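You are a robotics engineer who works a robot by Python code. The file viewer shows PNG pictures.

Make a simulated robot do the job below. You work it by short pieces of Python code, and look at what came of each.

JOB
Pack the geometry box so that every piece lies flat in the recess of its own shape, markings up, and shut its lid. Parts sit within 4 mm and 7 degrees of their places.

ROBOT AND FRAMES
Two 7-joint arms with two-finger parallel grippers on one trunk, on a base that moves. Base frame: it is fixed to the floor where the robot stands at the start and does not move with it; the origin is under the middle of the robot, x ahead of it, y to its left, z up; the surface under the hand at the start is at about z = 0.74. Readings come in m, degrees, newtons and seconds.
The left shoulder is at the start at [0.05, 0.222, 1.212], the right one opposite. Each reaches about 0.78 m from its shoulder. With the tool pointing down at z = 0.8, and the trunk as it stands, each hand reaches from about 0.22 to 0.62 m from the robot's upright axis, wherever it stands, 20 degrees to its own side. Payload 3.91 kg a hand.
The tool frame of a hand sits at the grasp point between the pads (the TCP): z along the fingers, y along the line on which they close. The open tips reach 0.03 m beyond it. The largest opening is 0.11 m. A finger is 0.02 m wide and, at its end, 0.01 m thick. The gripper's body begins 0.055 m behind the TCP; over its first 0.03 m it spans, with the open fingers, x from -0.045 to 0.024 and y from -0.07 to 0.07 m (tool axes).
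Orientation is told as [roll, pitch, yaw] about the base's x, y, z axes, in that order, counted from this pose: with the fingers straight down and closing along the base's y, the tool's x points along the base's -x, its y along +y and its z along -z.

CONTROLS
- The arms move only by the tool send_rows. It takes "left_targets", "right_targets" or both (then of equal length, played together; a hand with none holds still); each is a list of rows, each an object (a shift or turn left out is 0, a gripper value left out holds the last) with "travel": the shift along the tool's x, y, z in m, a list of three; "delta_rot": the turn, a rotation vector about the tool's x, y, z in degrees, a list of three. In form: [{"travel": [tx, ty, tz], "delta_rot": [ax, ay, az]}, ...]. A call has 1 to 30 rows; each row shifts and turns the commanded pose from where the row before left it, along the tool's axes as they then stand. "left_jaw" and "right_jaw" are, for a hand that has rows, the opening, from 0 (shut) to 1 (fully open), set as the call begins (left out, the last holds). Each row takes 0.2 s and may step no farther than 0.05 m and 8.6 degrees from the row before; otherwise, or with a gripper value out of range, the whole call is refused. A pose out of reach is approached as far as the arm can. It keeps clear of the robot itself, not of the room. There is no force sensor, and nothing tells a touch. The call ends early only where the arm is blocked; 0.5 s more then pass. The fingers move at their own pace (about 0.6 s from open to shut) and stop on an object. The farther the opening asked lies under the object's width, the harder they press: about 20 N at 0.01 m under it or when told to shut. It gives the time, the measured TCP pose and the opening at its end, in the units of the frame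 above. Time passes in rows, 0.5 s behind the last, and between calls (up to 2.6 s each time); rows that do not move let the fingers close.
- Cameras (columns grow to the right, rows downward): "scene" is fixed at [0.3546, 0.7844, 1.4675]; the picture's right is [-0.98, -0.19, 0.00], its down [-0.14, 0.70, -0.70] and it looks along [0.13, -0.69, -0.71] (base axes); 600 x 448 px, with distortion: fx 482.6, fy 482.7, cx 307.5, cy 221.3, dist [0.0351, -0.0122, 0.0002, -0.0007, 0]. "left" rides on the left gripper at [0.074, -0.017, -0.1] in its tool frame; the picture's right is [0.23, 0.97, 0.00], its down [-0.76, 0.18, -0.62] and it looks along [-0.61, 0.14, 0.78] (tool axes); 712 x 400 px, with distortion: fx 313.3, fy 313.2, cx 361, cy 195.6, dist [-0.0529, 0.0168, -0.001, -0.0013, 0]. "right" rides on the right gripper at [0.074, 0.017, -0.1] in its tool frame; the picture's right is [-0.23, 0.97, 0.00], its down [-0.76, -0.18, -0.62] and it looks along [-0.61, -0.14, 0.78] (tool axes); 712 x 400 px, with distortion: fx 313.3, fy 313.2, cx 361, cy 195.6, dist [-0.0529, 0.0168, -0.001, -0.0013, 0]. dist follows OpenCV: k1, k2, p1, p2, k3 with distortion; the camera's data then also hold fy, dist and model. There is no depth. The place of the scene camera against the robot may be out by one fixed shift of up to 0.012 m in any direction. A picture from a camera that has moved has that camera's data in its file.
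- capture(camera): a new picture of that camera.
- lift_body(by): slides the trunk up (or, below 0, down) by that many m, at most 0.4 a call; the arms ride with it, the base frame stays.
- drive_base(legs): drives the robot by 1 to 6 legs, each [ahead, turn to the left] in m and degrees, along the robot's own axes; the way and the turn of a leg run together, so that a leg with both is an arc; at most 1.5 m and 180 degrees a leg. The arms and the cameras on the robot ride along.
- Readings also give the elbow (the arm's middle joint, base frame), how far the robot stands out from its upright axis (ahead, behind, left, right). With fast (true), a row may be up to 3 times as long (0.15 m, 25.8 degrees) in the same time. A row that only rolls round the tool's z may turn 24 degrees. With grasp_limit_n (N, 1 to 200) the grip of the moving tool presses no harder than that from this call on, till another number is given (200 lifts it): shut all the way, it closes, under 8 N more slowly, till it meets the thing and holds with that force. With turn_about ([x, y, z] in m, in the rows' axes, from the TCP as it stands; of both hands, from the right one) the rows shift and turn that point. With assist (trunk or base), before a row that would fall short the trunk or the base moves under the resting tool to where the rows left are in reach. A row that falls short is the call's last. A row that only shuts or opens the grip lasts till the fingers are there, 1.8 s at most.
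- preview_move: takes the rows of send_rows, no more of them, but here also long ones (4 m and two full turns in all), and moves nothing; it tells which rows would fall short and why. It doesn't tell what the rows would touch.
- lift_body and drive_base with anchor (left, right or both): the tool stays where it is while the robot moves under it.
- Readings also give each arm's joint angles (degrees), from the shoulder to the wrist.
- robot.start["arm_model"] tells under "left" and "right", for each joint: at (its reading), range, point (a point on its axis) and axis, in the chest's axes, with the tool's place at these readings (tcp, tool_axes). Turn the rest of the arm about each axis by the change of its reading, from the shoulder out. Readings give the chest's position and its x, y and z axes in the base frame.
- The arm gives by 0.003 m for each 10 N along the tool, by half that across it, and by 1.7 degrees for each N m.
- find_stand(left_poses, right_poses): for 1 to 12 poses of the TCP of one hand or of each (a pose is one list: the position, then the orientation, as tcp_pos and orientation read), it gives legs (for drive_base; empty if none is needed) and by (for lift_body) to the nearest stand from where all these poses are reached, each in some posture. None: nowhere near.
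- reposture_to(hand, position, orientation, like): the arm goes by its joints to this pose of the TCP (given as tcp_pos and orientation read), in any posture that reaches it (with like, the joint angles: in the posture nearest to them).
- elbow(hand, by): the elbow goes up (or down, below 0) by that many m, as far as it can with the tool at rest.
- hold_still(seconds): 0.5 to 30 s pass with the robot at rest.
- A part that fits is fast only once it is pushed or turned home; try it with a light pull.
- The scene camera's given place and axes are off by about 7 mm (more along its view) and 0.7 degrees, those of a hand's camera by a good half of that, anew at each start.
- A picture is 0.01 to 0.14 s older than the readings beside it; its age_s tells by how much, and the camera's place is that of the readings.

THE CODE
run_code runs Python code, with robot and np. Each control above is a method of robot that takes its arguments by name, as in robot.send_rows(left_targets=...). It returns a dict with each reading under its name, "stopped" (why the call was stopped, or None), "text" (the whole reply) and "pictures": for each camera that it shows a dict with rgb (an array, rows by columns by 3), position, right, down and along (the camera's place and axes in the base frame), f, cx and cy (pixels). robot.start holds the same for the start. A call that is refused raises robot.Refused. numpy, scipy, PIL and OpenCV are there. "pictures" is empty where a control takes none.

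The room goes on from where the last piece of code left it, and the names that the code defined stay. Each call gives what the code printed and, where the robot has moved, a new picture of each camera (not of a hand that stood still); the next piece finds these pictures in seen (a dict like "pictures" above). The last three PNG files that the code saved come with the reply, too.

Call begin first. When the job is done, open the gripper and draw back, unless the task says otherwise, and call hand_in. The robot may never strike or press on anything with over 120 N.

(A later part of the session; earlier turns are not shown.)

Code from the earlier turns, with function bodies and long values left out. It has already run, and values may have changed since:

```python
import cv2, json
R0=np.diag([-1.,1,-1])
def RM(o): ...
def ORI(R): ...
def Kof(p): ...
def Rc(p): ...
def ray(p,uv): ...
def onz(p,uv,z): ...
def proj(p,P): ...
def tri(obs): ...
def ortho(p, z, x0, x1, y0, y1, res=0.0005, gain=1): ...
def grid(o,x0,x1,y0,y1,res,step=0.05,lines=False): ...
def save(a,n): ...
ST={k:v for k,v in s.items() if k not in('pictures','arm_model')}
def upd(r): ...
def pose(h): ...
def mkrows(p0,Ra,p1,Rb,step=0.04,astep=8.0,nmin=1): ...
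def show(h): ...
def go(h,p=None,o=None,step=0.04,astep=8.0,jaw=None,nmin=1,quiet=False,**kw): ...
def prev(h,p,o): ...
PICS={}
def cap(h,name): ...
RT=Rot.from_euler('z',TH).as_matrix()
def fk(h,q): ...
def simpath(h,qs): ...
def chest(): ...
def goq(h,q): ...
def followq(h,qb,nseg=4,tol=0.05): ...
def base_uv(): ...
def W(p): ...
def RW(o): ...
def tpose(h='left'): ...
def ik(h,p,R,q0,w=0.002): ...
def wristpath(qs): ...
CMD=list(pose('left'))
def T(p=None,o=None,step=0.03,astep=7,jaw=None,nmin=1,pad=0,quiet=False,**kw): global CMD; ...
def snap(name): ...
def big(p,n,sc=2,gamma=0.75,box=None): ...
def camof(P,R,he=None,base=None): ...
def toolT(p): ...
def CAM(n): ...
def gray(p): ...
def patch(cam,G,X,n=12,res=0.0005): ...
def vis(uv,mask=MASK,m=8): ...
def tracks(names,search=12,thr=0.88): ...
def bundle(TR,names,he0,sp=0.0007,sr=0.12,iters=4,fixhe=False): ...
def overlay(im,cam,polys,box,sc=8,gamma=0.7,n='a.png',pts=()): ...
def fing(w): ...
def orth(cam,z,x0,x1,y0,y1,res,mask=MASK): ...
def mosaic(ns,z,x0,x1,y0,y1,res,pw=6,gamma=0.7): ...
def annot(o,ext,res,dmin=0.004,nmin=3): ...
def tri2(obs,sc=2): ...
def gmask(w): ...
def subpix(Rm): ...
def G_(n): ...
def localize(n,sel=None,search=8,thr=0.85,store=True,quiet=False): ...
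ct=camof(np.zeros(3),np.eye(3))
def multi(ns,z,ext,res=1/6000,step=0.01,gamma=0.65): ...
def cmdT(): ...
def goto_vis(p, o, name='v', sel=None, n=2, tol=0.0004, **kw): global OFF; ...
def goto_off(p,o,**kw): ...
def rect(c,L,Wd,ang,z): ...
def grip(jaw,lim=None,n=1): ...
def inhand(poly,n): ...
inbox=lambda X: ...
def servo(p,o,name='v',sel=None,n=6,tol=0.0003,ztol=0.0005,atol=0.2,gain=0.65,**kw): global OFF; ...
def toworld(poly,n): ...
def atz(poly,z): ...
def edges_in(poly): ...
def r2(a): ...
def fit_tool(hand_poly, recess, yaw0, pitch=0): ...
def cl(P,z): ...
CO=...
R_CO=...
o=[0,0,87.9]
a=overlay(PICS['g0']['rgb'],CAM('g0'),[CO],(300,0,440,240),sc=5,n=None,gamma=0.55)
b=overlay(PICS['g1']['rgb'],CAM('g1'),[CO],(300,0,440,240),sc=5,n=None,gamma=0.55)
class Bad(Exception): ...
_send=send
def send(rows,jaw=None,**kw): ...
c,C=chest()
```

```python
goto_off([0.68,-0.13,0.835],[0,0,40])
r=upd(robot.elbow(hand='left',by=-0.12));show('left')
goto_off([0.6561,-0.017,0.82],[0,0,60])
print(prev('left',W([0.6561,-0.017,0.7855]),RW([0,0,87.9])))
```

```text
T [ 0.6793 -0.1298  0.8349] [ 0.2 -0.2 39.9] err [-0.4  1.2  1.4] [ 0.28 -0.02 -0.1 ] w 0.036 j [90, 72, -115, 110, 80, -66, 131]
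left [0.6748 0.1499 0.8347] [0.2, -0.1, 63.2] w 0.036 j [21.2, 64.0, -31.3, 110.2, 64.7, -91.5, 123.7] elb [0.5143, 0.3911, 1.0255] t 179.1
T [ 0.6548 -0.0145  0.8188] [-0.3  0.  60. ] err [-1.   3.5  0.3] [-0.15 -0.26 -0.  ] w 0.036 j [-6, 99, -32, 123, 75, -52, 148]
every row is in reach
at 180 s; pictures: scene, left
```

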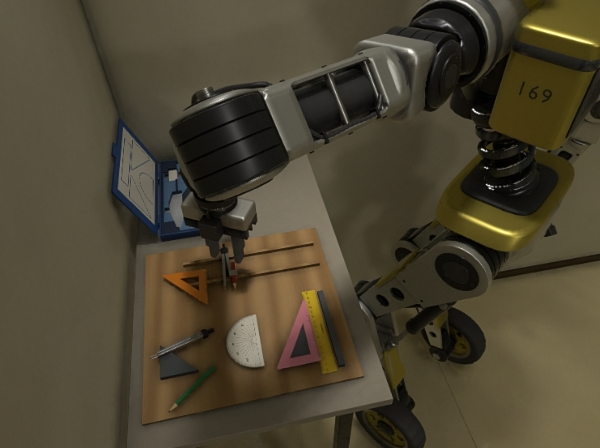

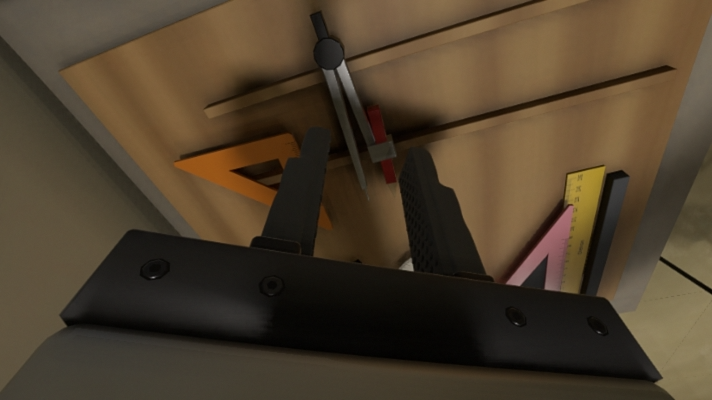

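```python
r=upd(robot.elbow(hand='left',by=-0.14));show('left')
goto_off([0.6561,-0.017,0.803],[0,0,87.9],step=0.012,pad=2)
```

```text
left [0.6075 0.2452 0.8191] [-0.1, -0.1, 83.2] w 0.036 j [100.6, 96.3, -130.8, 123.2, 71.0, -65.8, 143.7] elb [0.4634, 0.4621, 1.1295] t 183.9
T [ 0.657  -0.0163  0.8027] [-0.1 -0.2 87.9] err [1.2 1.7 1.2] [ 0.2  -0.11 -0.  ] w 0.036 j [97, 93, -131, 120, 70, -61, 173]
at 185 s; pictures: scene, left
```

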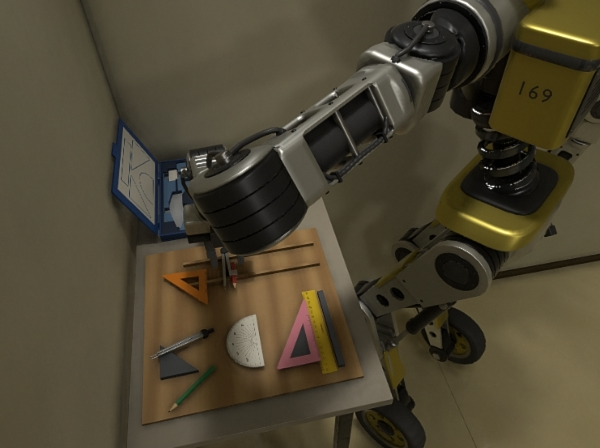

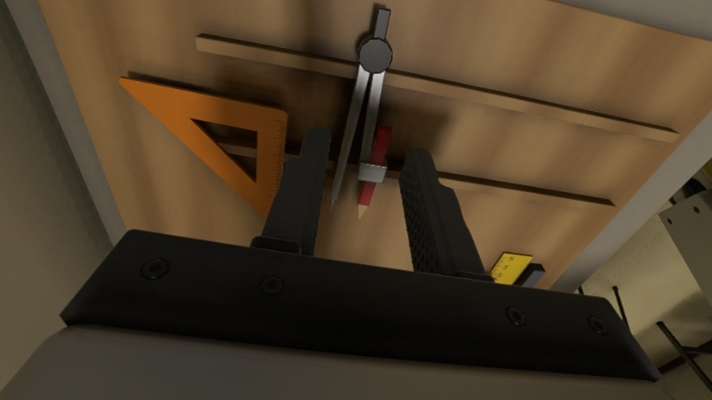

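```python
goto_off([0.6561,-0.017,0.86],[0,0,80],step=0.015)
r=upd(robot.lift_body(by=-0.04));show('left');print(ST['chest position'])
CMD=[CMD[0]+[0,0,-0.04],CMD[1]];print(CMD[0]-pose('left')[0])
o=[0,0,87.9]
servo([0.6561,-0.017,0.803],o,'h',n=2,tol=0.0006,ztol=0.001,step=0.012);show('left')
print(prev('left',W([0.6561,-0.017,0.783]),RW([0,0,87.9])))
```

```text
T [ 0.6551 -0.0165  0.8594] [-0.3 -0.1 79.9] err [-0.7  1.5  0.9] [ 0.05 -0.31 -0.1 ] w 0.036 j [100, 100, -121, 126, 74, -73, 161]
left [0.6083 0.2444 0.8207] [-0.2, 0.1, 103.4] w 0.036 j [96.8, 99.6, -118.9, 126.6, 75.2, -73.1, 161.9] elb [0.4473, 0.467, 1.0972] t 187.5
[0.1799, 0.0231, 1.1122]
[ 0.0011 -0.0015 -0.0022]
   miss mm [0.1  0.38 0.87] deg [ 0.21 -0.13 -0.27] w 0.036
   miss mm [0.09 0.48 0.95] deg [ 0.21 -0.16  0.15] w 0.036
left [0.6095 0.2447 0.8028] [-0.1, -0.2, 111.3] w 0.036 j [94.9, 98.0, -121.0, 125.0, 73.6, -69.4, 170.6] elb [0.4562, 0.4665, 1.101] t 189.0
every row is in reach
at 189 s; pictures: scene, right
```

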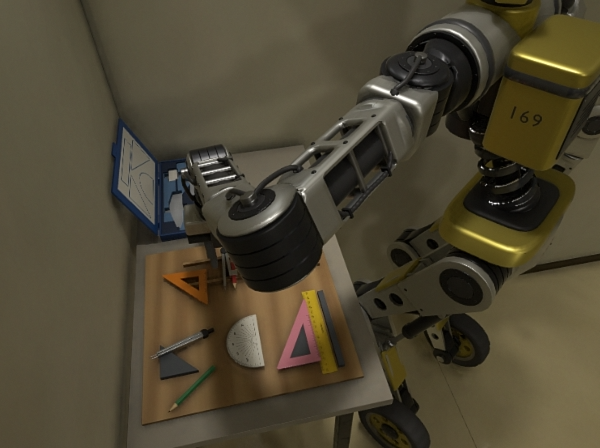

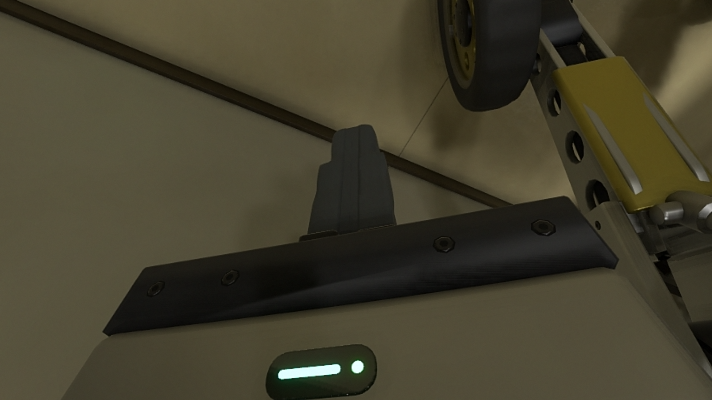

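```python
servo([0.6561,-0.0172,0.7855],o,'g0',n=2,tol=0.0007,ztol=0.0008,step=0.008);show('left')
grip(0,7,4)
snap('g1');L=localize('g1')
a=overlay(PICS['g0']['rgb'],CAM('g0'),[CO],(300,0,440,240),sc=5,n=None,gamma=0.55);b=overlay(PICS['g1']['rgb'],CAM('g1'),[CO],(300,0,440,240),sc=5,n=None,gamma=0.55)
save(np.hstack([a,b]),'a.png')
```

```text
miss mm [-0.96 -0.07 -1.11] deg [-0.2  -0.04  0.25] w 0.036
   miss mm [ 0.03 -0.22 -1.05] deg [-0.3  -0.21 -0.37] w 0.036
left [0.6096 0.2439 0.7817] [-0.2, 0.3, 110.8] w 0.036 j [92.6, 95.9, -123.2, 123.0, 71.9, -64.6, 171.0] elb [0.4665, 0.4593, 1.0992] t 190.8
grip w 0.0221 t 192.8
loc g1 n 48 med 0.38 tcp [ 0.6557 -0.0168  0.7836] vs cmd mm [-0.6  2.1  0.4] rot [ 0.03 -0.03  0.05] ori [-0.2  0.3 87.6]
at 193 s; pictures: scene, left, a.png
```

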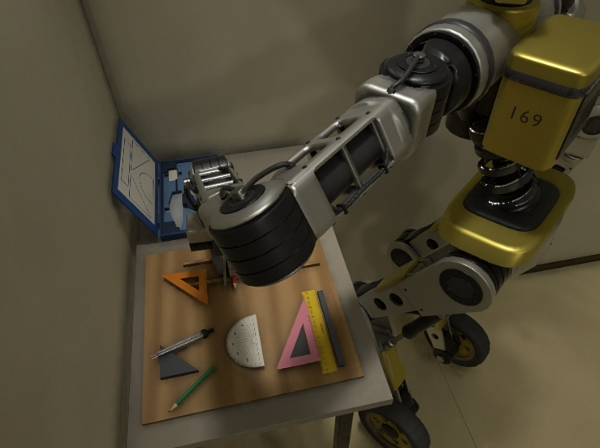

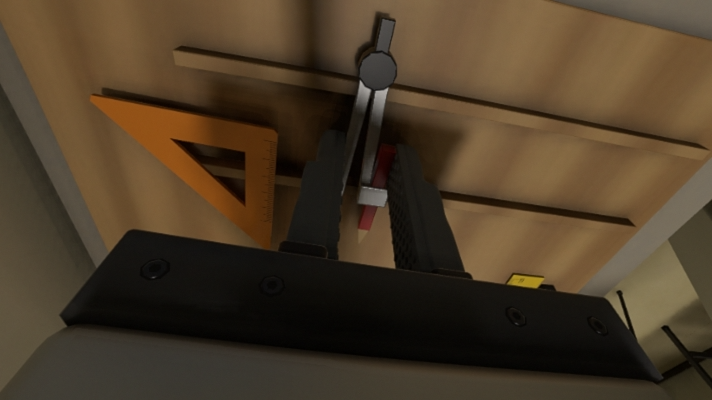

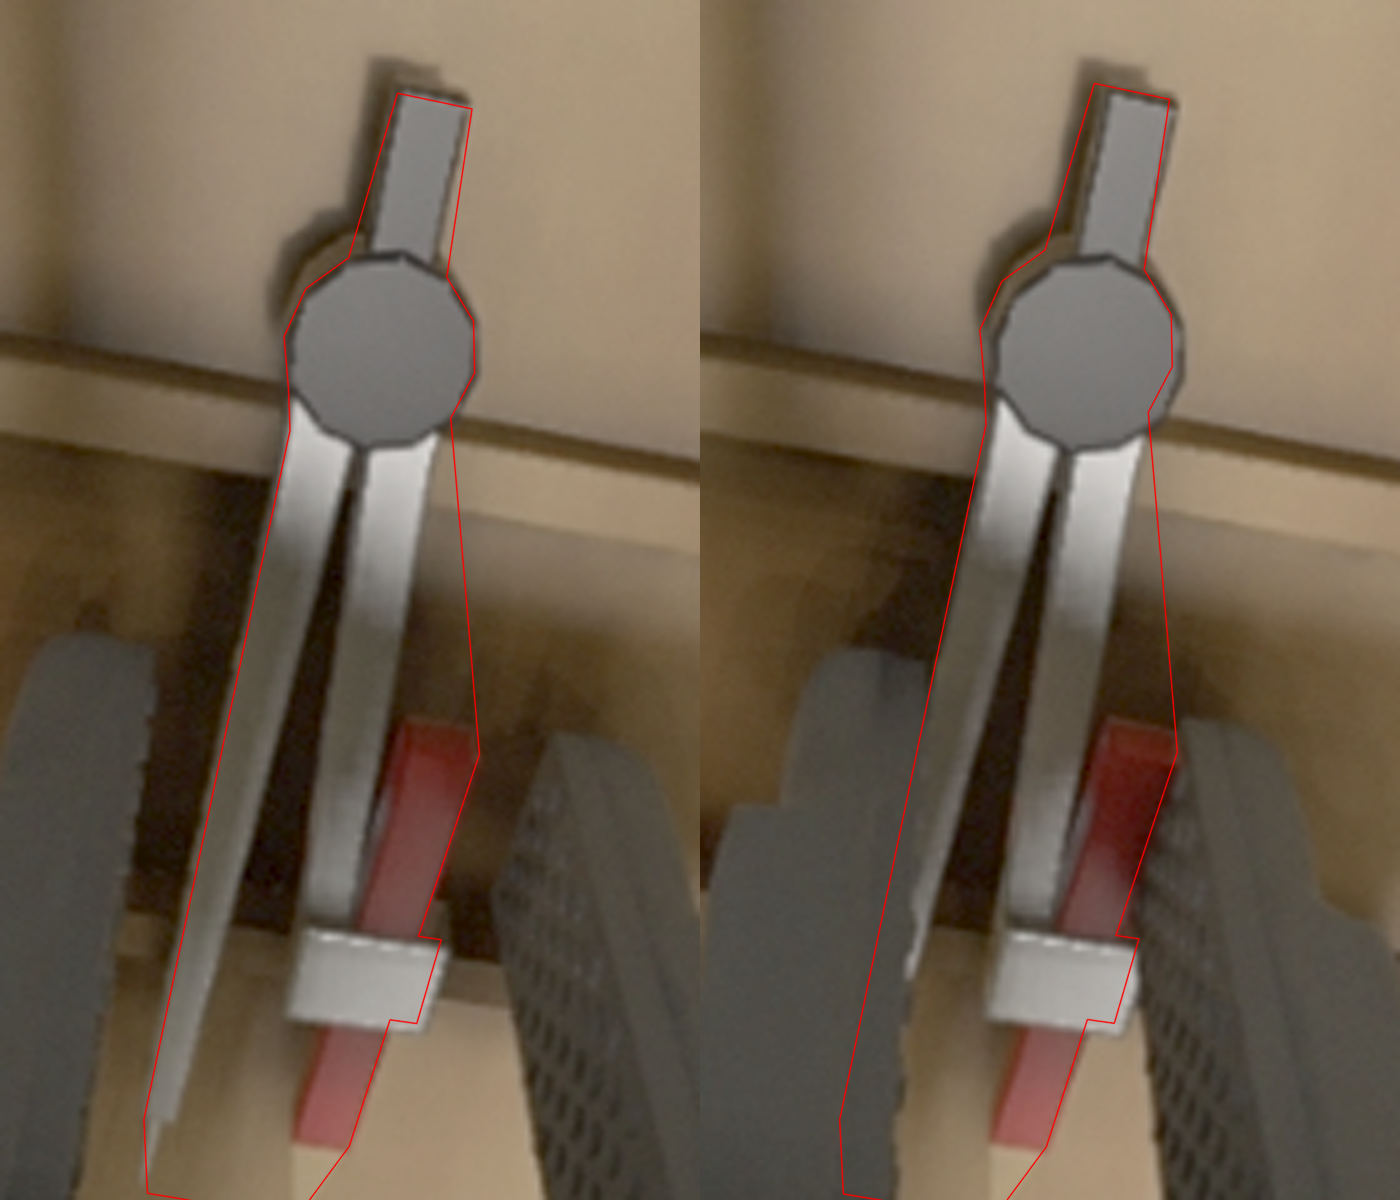

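```python
zt=PICS['g1']['ref'][0][2]
goto_off([0.6561,-0.0172,0.815],[0,0,86.5],step=0.008,pad=1);snap('g2')
def hand_ortho(n,zh,ext,res=1/8000,polys=(),step=0.01,gamma=0.6):
    # top view in a frame that is the tool frame seen as at yaw 0: X=-tool x, Y=tool y, Z=-tool z
    cam=camof(np.zeros(3),R0,base=PICS[n]);o,m,_,_=orth(cam,-zh,*ext,res);o=(255*(o/255.)**gamma).astype(np.uint8)
    return draw(grid(o,*ext,res,step),ext,res,[np.array(P)@R0 for P in polys])
def draw(o,ext,res,polys):
    cols=[(255,0,0),(0,255,0),(0,255,255),(255,255,0),(255,0,255)]
    for k,P in enumerate(polys):
        P=np.array(P);uv=np.c_[(ext[3]-P[:,1])/res,(ext[1]-P[:,0])/res]
        cv2.polylines(o,[np.round(uv*16).astype(np.int32)],False,cols[k%5],1,cv2.LINE_AA,4)
    return o
circ=lambda c,r,z:cl([(c[0]+r*np.cos(a),c[1]+r*np.sin(a)) for a in np.linspace(0,2*np.pi,24,endpoint=False)],z)
COh=inhand(atz(CO,0.758),'g1');HDh=inhand(circ((0.6604,-0.058),0.0075,0.758),'g1')
ext=(-0.07,0.06,-0.02,0.02)
cw=camof(*PICS['g0']['ref'],base=PICS['g0'])
save(np.hstack([hand_ortho('g1',zt-0.758,ext,polys=[COh,HDh]),hand_ortho('g2',zt-0.758,ext,polys=[COh,HDh]),hand_ortho('g2',zt-0.7595,ext,polys=[COh,HDh])]),'a.png')
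ext=(0.638,0.674,-0.085,0.045)
save(np.vstack([draw(o_,ext,1/10000,[CO,circ((0.6604,-0.058),0.0075,0.758)]) for o_ in multi(['p0','g0','b16'],0.758,ext,1/10000)]),'b.png')
```

```text
T [ 0.657  -0.0156  0.8131] [ 0.2 -0.3 86.4] err [ 0.8  3.  -0.6] [ 0.22 -0.3  -0.34] w 0.0221 j [94, 98, -117, 125, 75, -71, 168]
at 194 s; pictures: scene, left, a.png, b.png
```

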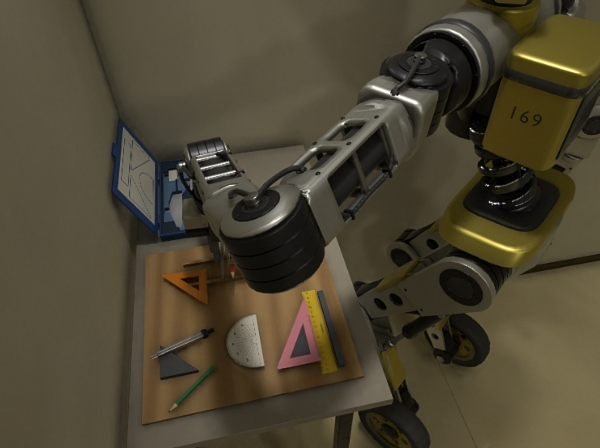

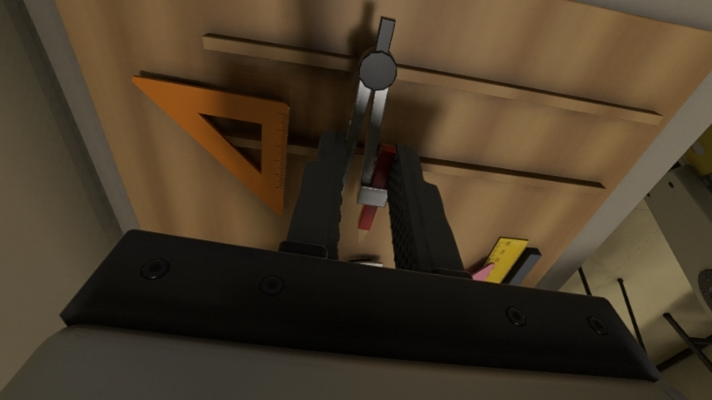

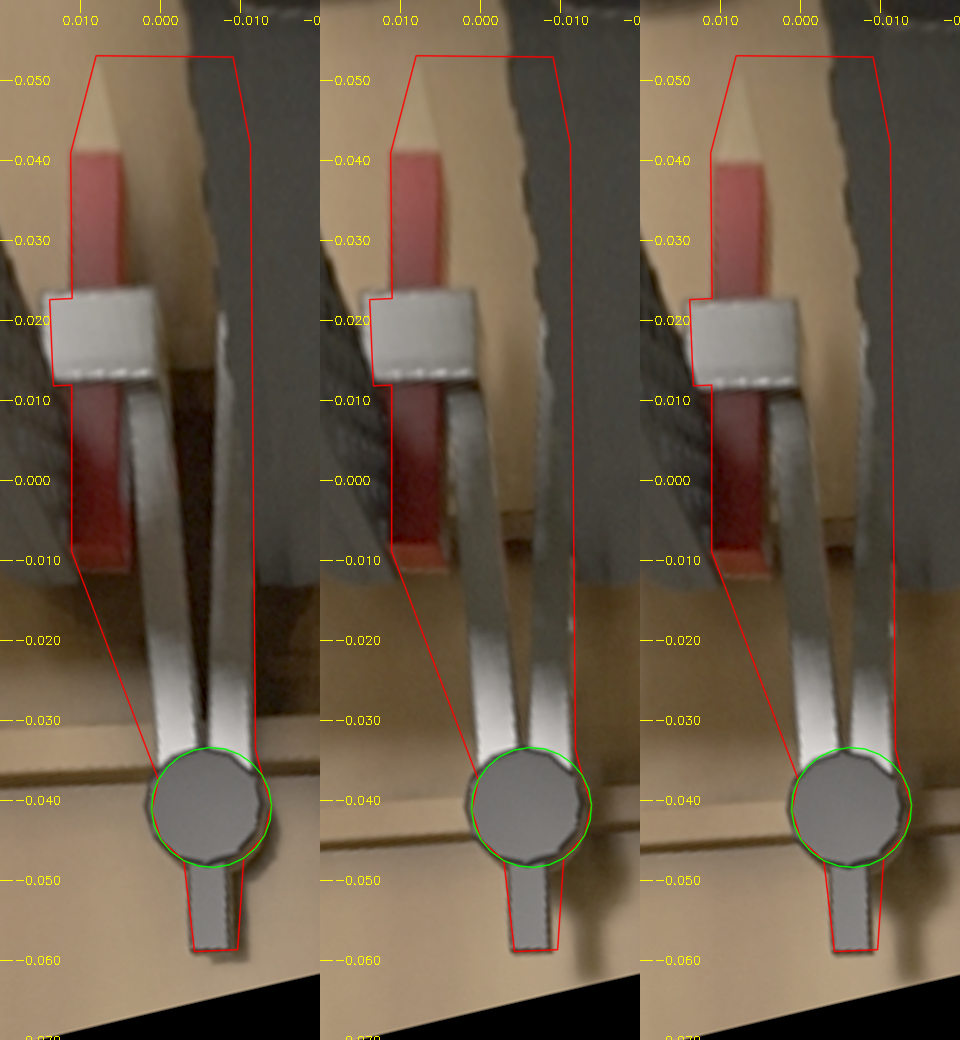

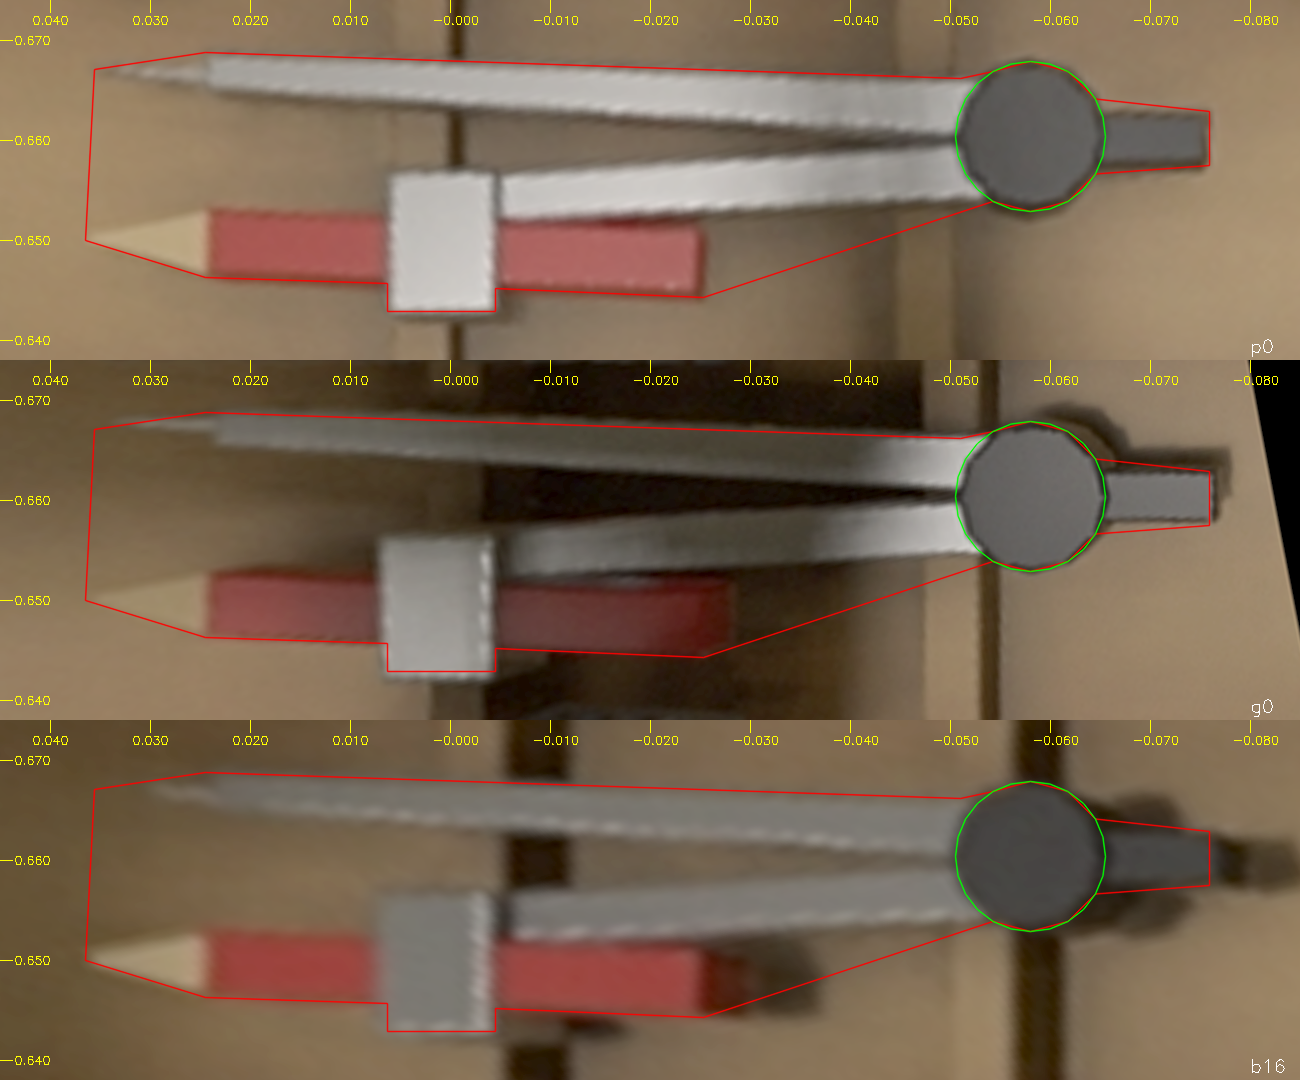

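```python
def adj(Ph,dX,dY,ang):
    # shift/turn a held outline in the yaw-0 top view
    Q=np.array(Ph)@R0;Q[:,:2]=Q[:,:2]@r2(ang).T+[dX,dY];return Q@R0
COh2=adj(COh,-0.00015,0.00038,-0.52);HDh2=adj(HDh,-0.00015,0.00038,-0.52)
xy,yw=fit_tool(COh2,R_CO,-92)
goto_off([0.6561,-0.03,0.84],[0,0,75])
goto_off([0.67,-0.12,0.84],[0,0,0])
goto_off([0.70,-0.17,0.84],[0,0,-90])
servo([xy[0],xy[1],0.812],[0,0,yw],'h',sel=inbox,n=2,tol=0.0007,ztol=0.001,step=0.015);show('left')
overlay(PICS['h']['rgb'],CAM('h'),[R_CO,toworld(COh2,'h')],(290,0,450,240),sc=5,gamma=0.55)
ext=(0.725,0.77,-0.27,-0.135)
save(np.vstack([draw(o_,ext,1/10000,[R_CO]) for o_ in multi(['r2','b8','b9'],0.750,ext,1/10000,gamma=0.5)]),'b.png')
```

```text
fit [ 746.7163 -205.0933  -92.1101] clear [0.6  0.3  0.67 0.61 1.68 0.59 0.77 0.93]
T [ 0.6552 -0.0289  0.8395] [ 0.2 -0.1 75. ] err [-1.   2.5  0.8] [ 0.06 -0.31 -0.24] w 0.0221 j [95, 97, -113, 127, 78, -76, 157]
T [ 0.6694 -0.1185  0.838 ] [ 0.1  0.3 -0.2] err [-0.7  3.  -0.7] [ 0.01 -0.18 -0.44] w 0.0221 j [96, 77, -113, 116, 83, -73, 91]
T [ 0.6993 -0.1704  0.8379] [ -0.4   0.4 -90. ] err [-0.8  1.  -0.8] [ 0.31 -0.08 -0.24] w 0.0221 j [97, 66, -115, 103, 89, -71, -1]
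   miss mm [-2.   -0.53 -1.  ] deg [0.08 0.41 0.09] w 0.0221
   miss mm [-0.82  0.15 -1.2 ] deg [0.09 0.4  0.08] w 0.0221
left [0.7665 0.1071 0.8107] [-0.4, 0.1, -68.7] w 0.0221 j [91.3, 57.3, -113.2, 85.1, 93.1, -68.3, -12.6] elb [0.6017, 0.318, 1.107] t 203.1
at 203 s; pictures: scene, left, a.png, b.png
```

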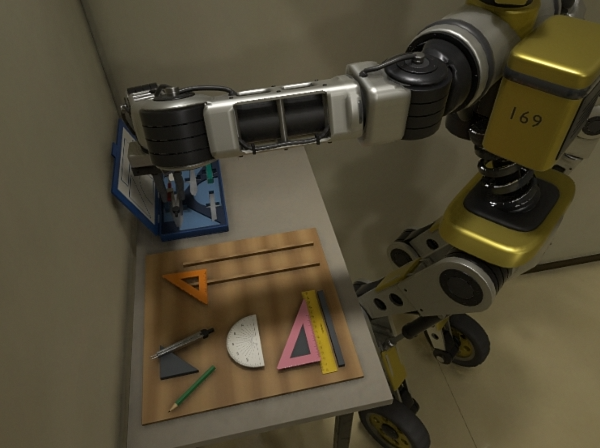

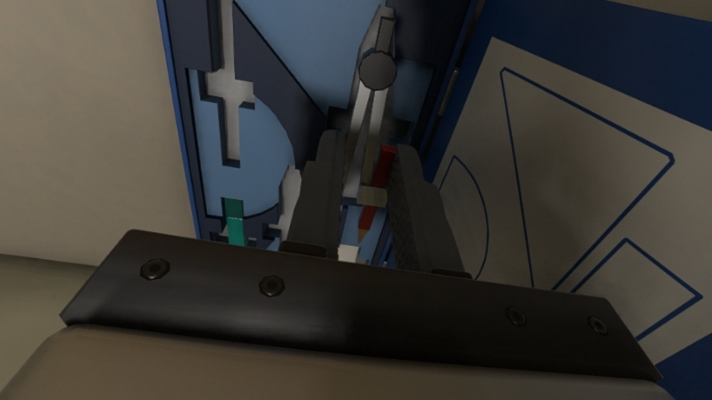

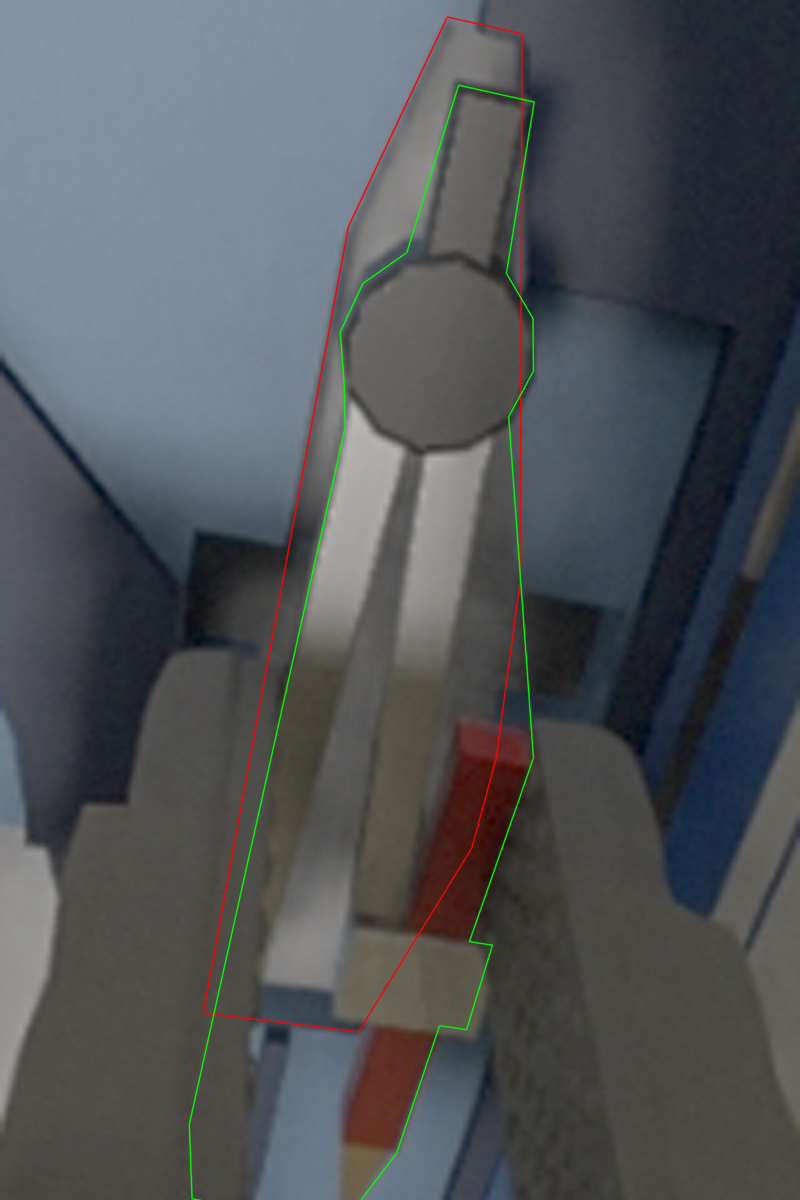

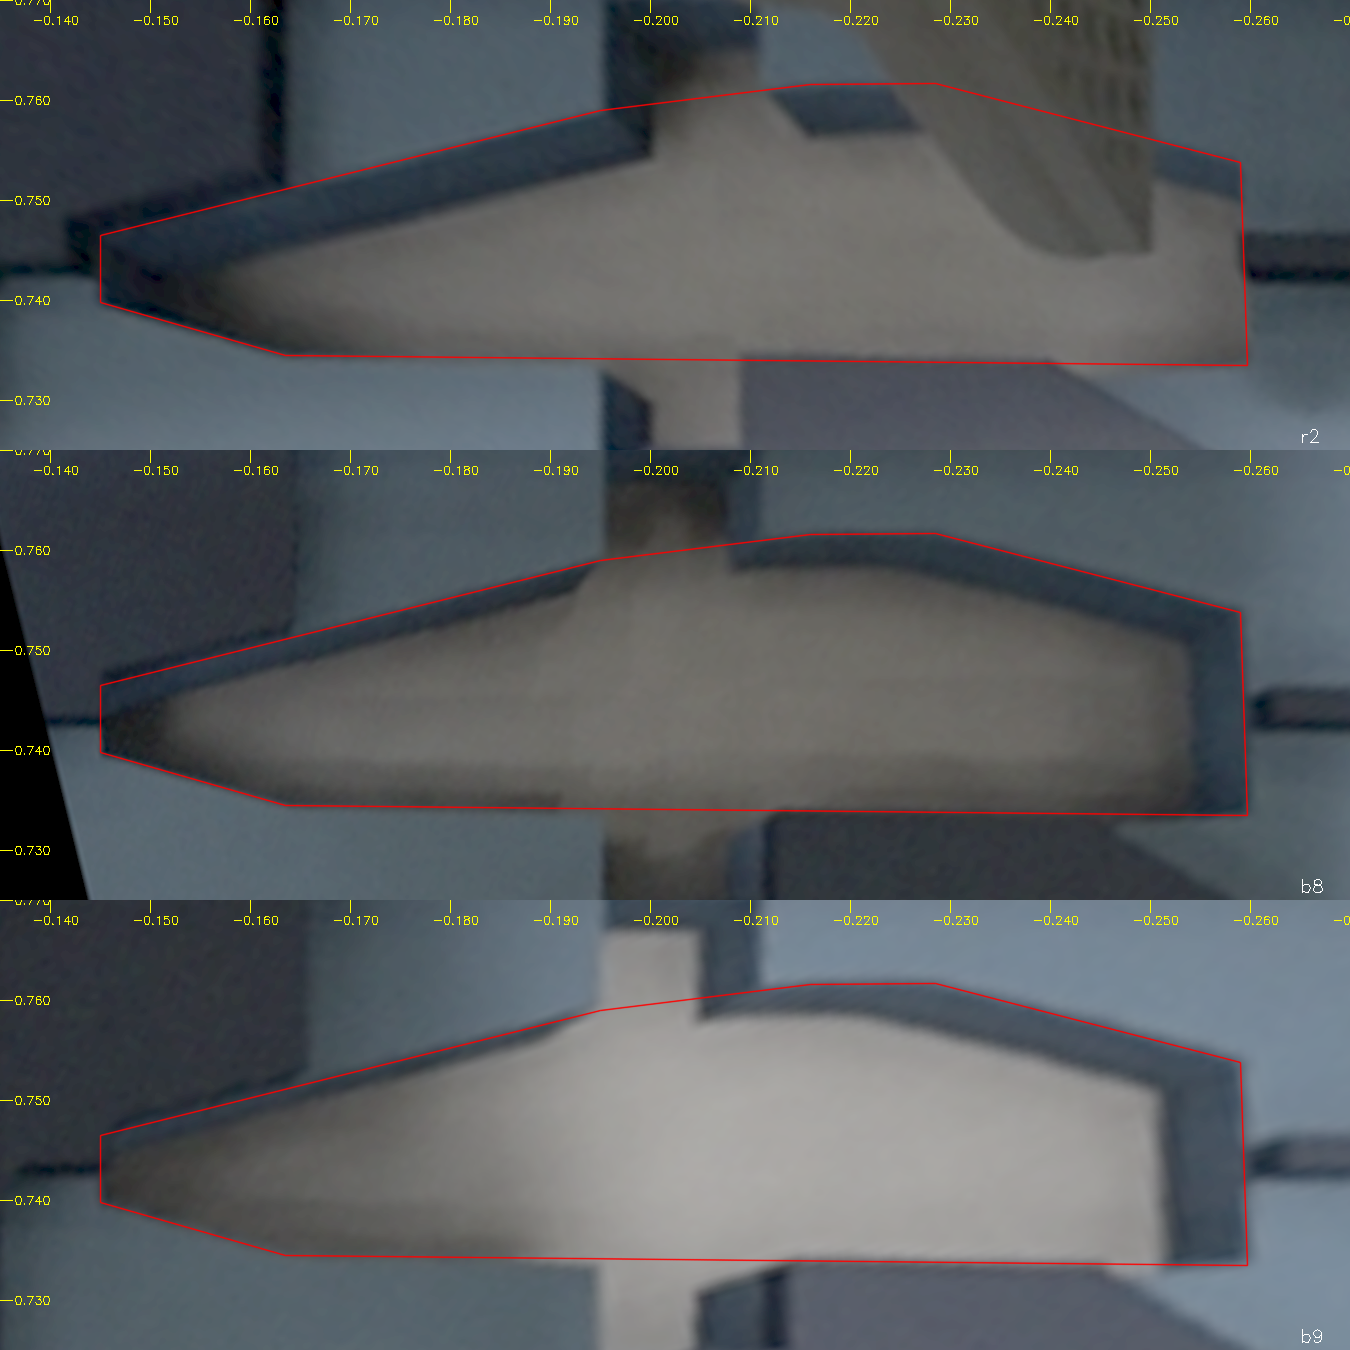

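```python
tg=[xy[0]+0.00015,xy[1]+0.0001,0.7875]
servo(tg,[0,0,yw],'r0',sel=inbox,step=0.008,n=8,tol=0.00022,atol=0.15,ztol=0.0006)
a=overlay(PICS['r0']['rgb'],CAM('r0'),[R_CO,toworld(COh2,'r0'),atz(toworld(COh2,'r0'),0.750)],(300,0,440,260),sc=5,gamma=0.55,n=None)
b=overlay(PICS['r0']['rgb'],CAM('r0'),[],(300,0,440,260),sc=5,gamma=0.55,n=None);save(np.hstack([a,b]),'a.png')
N,D=edges_in(R_CO);print(np.round((toworld(COh2,'r0')[:,:2]@N.T-D).min(0)*1e3,2))
```

```text
miss mm [0.74 2.2  2.06] deg [-0.07 -0.03  0.41] w 0.0221
   miss mm [0.63 1.19 1.06] deg [ 0.05 -0.05 -0.13] w 0.0221
   miss mm [0.38 0.19 0.28] deg [ 0.05 -0.06 -0.16] w 0.0221
   miss mm [0.38 0.24 0.33] deg [ 0.04 -0.05 -0.15] w 0.0221
   miss mm [ 0.25 -0.03  0.41] deg [ 0.12 -0.03 -0.08] w 0.0221
   miss mm [ 0.11 -0.12  0.09] deg [0.02 0.07 0.2 ] w 0.0221
   miss mm [ 0.12 -0.25  0.22] deg [0.03 0.05 0.34] w 0.0221
   miss mm [ 0.02 -0.09  0.18] deg [-0.18 -0.02  0.01] w 0.0221
[0.78 0.49 0.6  0.41 1.49 0.42 0.61 1.  ]
at 209 s; pictures: scene, left, a.png
```

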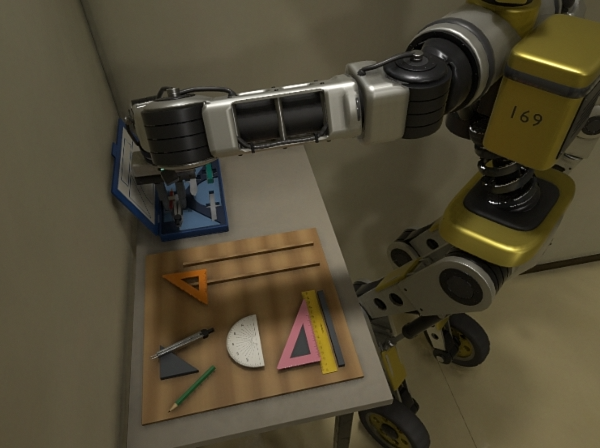

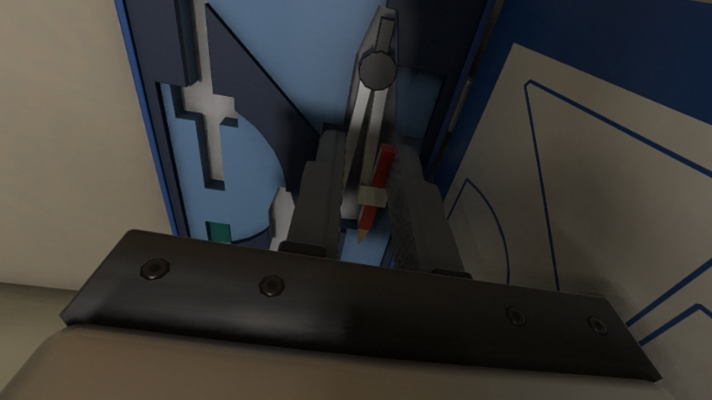

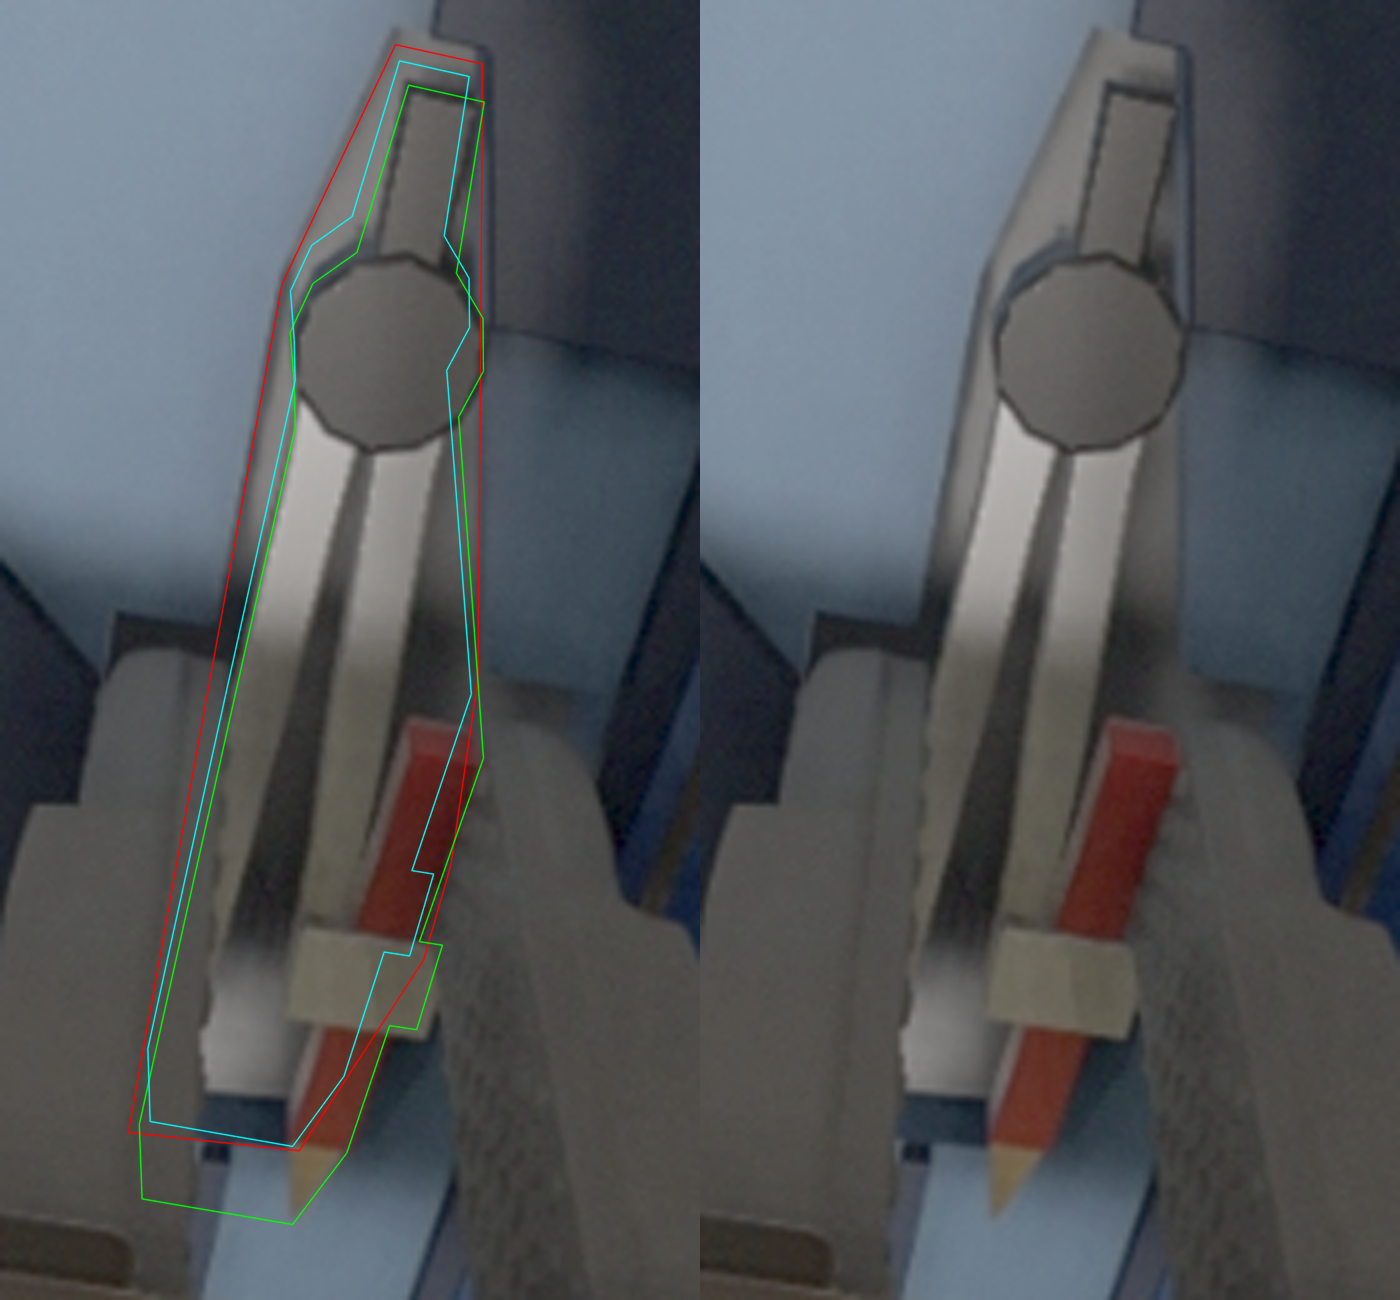

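```python
tg[1]+=0.0005
L=servo(tg,[0,0,yw],'r0',sel=inbox,n=8,tol=0.00022,atol=0.15,ztol=0.0006)
e=L[0]-tg
if np.abs(e[:2]).max()<0.00035:
    grip(0.0275/0.11,None,3)
    snap('r1')
    goto_off([tg[0],tg[1],0.81],[0,0,yw],step=0.01)
    goto_off([0.72,-0.205,0.835],[0,0,-90],jaw=0.08/0.11,pad=2);snap('r2');localize('r2',sel=inbox)
    a=overlay(PICS['r1']['rgb'],ct,[],(300,0,440,240),sc=5,gamma=0.55,n=None);b=overlay(PICS['r2']['rgb'],CAM('r2'),[R_CO],(340,0,480,240),sc=5,gamma=0.55,n=None)
    save(np.hstack([a,b]),'a.png')
```

```text
miss mm [ 0.04 -0.61  0.2 ] deg [-0.18 -0.02  0.01] w 0.0221
   miss mm [-0.43 -0.26  0.27] deg [-0.28 -0.12 -0.02] w 0.0221
   miss mm [-0.56  0.09  0.17] deg [-0.18 -0.12  0.09] w 0.0221
   miss mm [-0.64 -0.37 -0.01] deg [-0.05 -0.16 -0.02] w 0.0221
   miss mm [-0.55  0.16  0.2 ] deg [-0.09 -0.11  0.12] w 0.0221
   miss mm [-0.25 -0.09  0.13] deg [ 0.12  0.18 -0.07] w 0.0225
   miss mm [-0.24 -0.24  0.14] deg [ 0.14  0.16 -0.13] w 0.0225
   miss mm [-0.28 -0.09  0.12] deg [ 0.12  0.19 -0.06] w 0.0225
grip w 0.0275 t 215.7
T [ 0.7473 -0.205   0.8068] [  0.3   0.4 -92.3] err [-2.1  1.9  0.1] [ 0.22 -0.15 -0.06] w 0.0272 j [91, 56, -113, 84, 92, -67, -12]
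T [ 0.7222 -0.2054  0.8316] [  0.4   0.2 -90.1] err [-0.3  2.  -0.1] [ 0.03 -0.24  0.03] w 0.0797 j [94, 59, -113, 93, 90, -70, -4]
loc r2 n 101 med 0.36 tcp [ 0.7205 -0.2045  0.8321] vs cmd mm [-2.   3.   0.4] rot [ 0.02 -0.02 -0.05] ori [  0.4   0.2 -90.2]
at 218 s; pictures: scene, left, a.png
```

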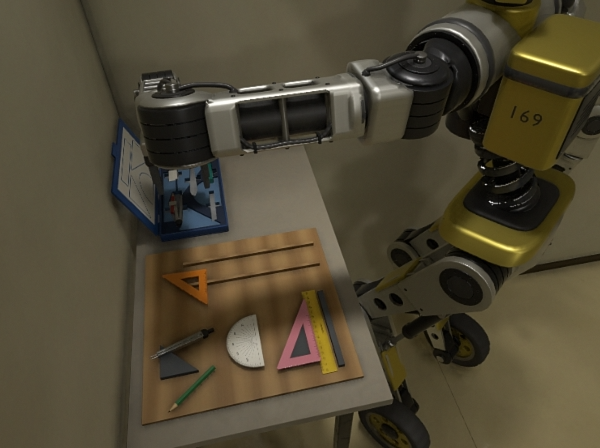

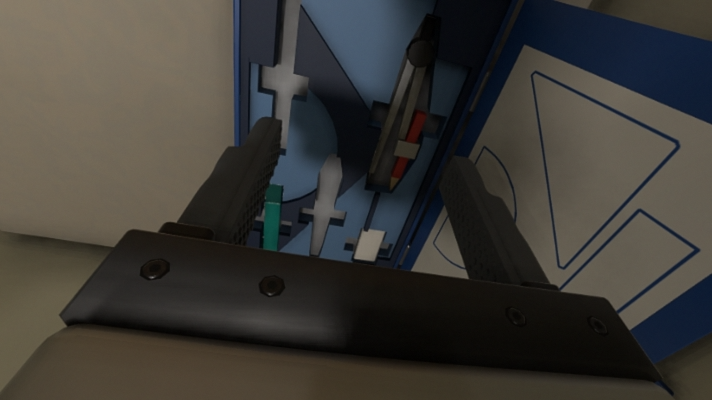

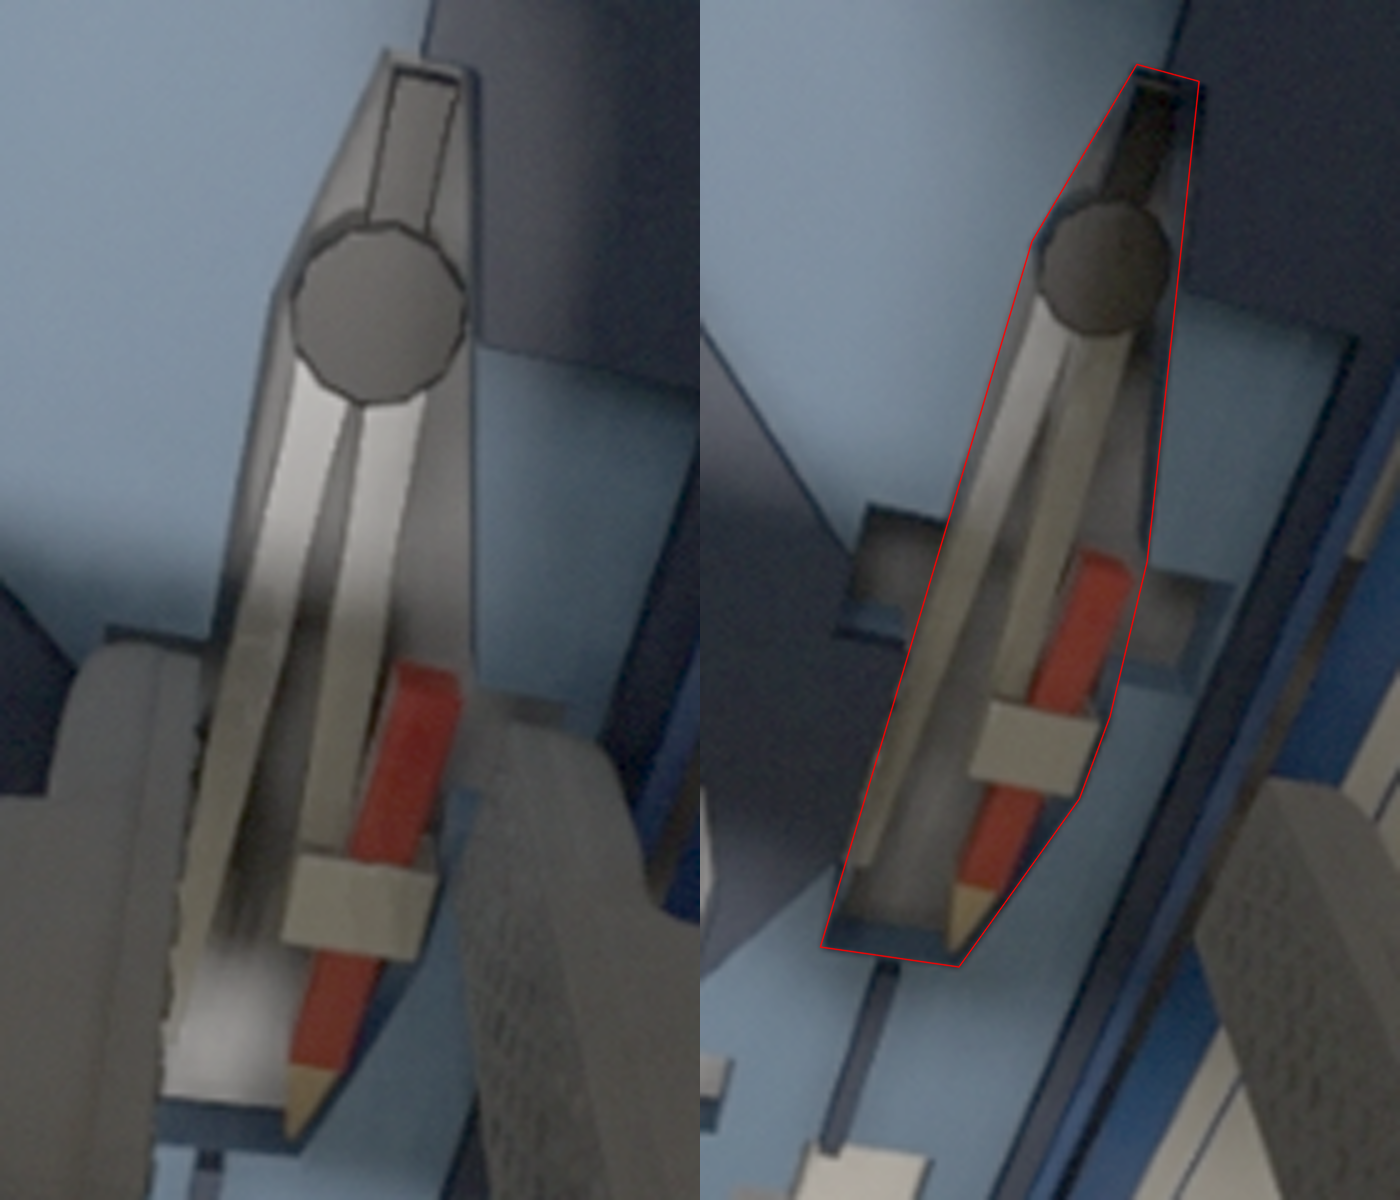

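```python
goto_off([0.69,-0.08,0.84],[0,0,-45],jaw=1.0)
goto_off([0.74,0.125,0.82],[0,0,22],pad=2);snap('d0');localize('d0')
goto_off([0.745,0.17,0.82],[0,0,90],pad=2);snap('d1');localize('d1')
goto_off([0.745,0.15,0.82],[0,0,-70],pad=2);snap('d2');localize('d2')
ext=(0.685,0.815,0.095,0.16)
save(np.hstack(multi(['d0','d1','d2','p3'],0.752,ext,1/7000)),'a.png')
ext=(0.69,0.78,0.16,0.24)
save(np.hstack(multi(['d0','d1','d2'],0.747,ext,1/7000)),'b.png')
```

```text
T [ 0.6922 -0.0803  0.8367] [  0.4   0.  -45.1] err [-0.4  2.1  0. ] [ 0.11 -0.12  0.03] w 0.1101 j [95, 85, -113, 115, 82, -73, 38]
T [0.7421 0.1241 0.8173] [ 0.  -0.4 21.9] err [-0.4  1.5  0.6] [-0.02 -0.21  0.03] w 0.1101 j [100, 116, -116, 106, 80, -75, 66]
loc d0 n 4 med 0.18 tcp [0.7416 0.1249 0.8167] vs cmd mm [-1.   2.4 -0. ] rot [ 0.01  0.01 -0.02] ori [ 0.  -0.4 21.9]
T [0.7484 0.1684 0.8189] [-0.3 -0.3 89.8] err [0.8 0.9 2.2] [ 0.13 -0.14 -0.07] w 0.1101 j [102, 121, -114, 102, 80, -78, 125]
loc d1 n 13 med 0.32 tcp [0.7479 0.1691 0.8176] vs cmd mm [0.4 1.6 0.9] rot [-0.    0.01 -0.15] ori [-0.3 -0.3 89.7]
T [0.7481 0.1486 0.8169] [  0.6   0.1 -70.3] err [0.6 1.1 0.2] [ 0.13 -0.37 -0.17] w 0.1101 j [95, 117, -112, 103, 82, -73, -30]
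loc d2 n 6 med 0.26 tcp [0.747  0.1497 0.8179] vs cmd mm [-0.5  2.2  1.2] rot [ 0.01  0.02 -0.02] ori [  0.6   0.1 -70.3]
at 230 s; pictures: scene, left, a.png, b.png
```

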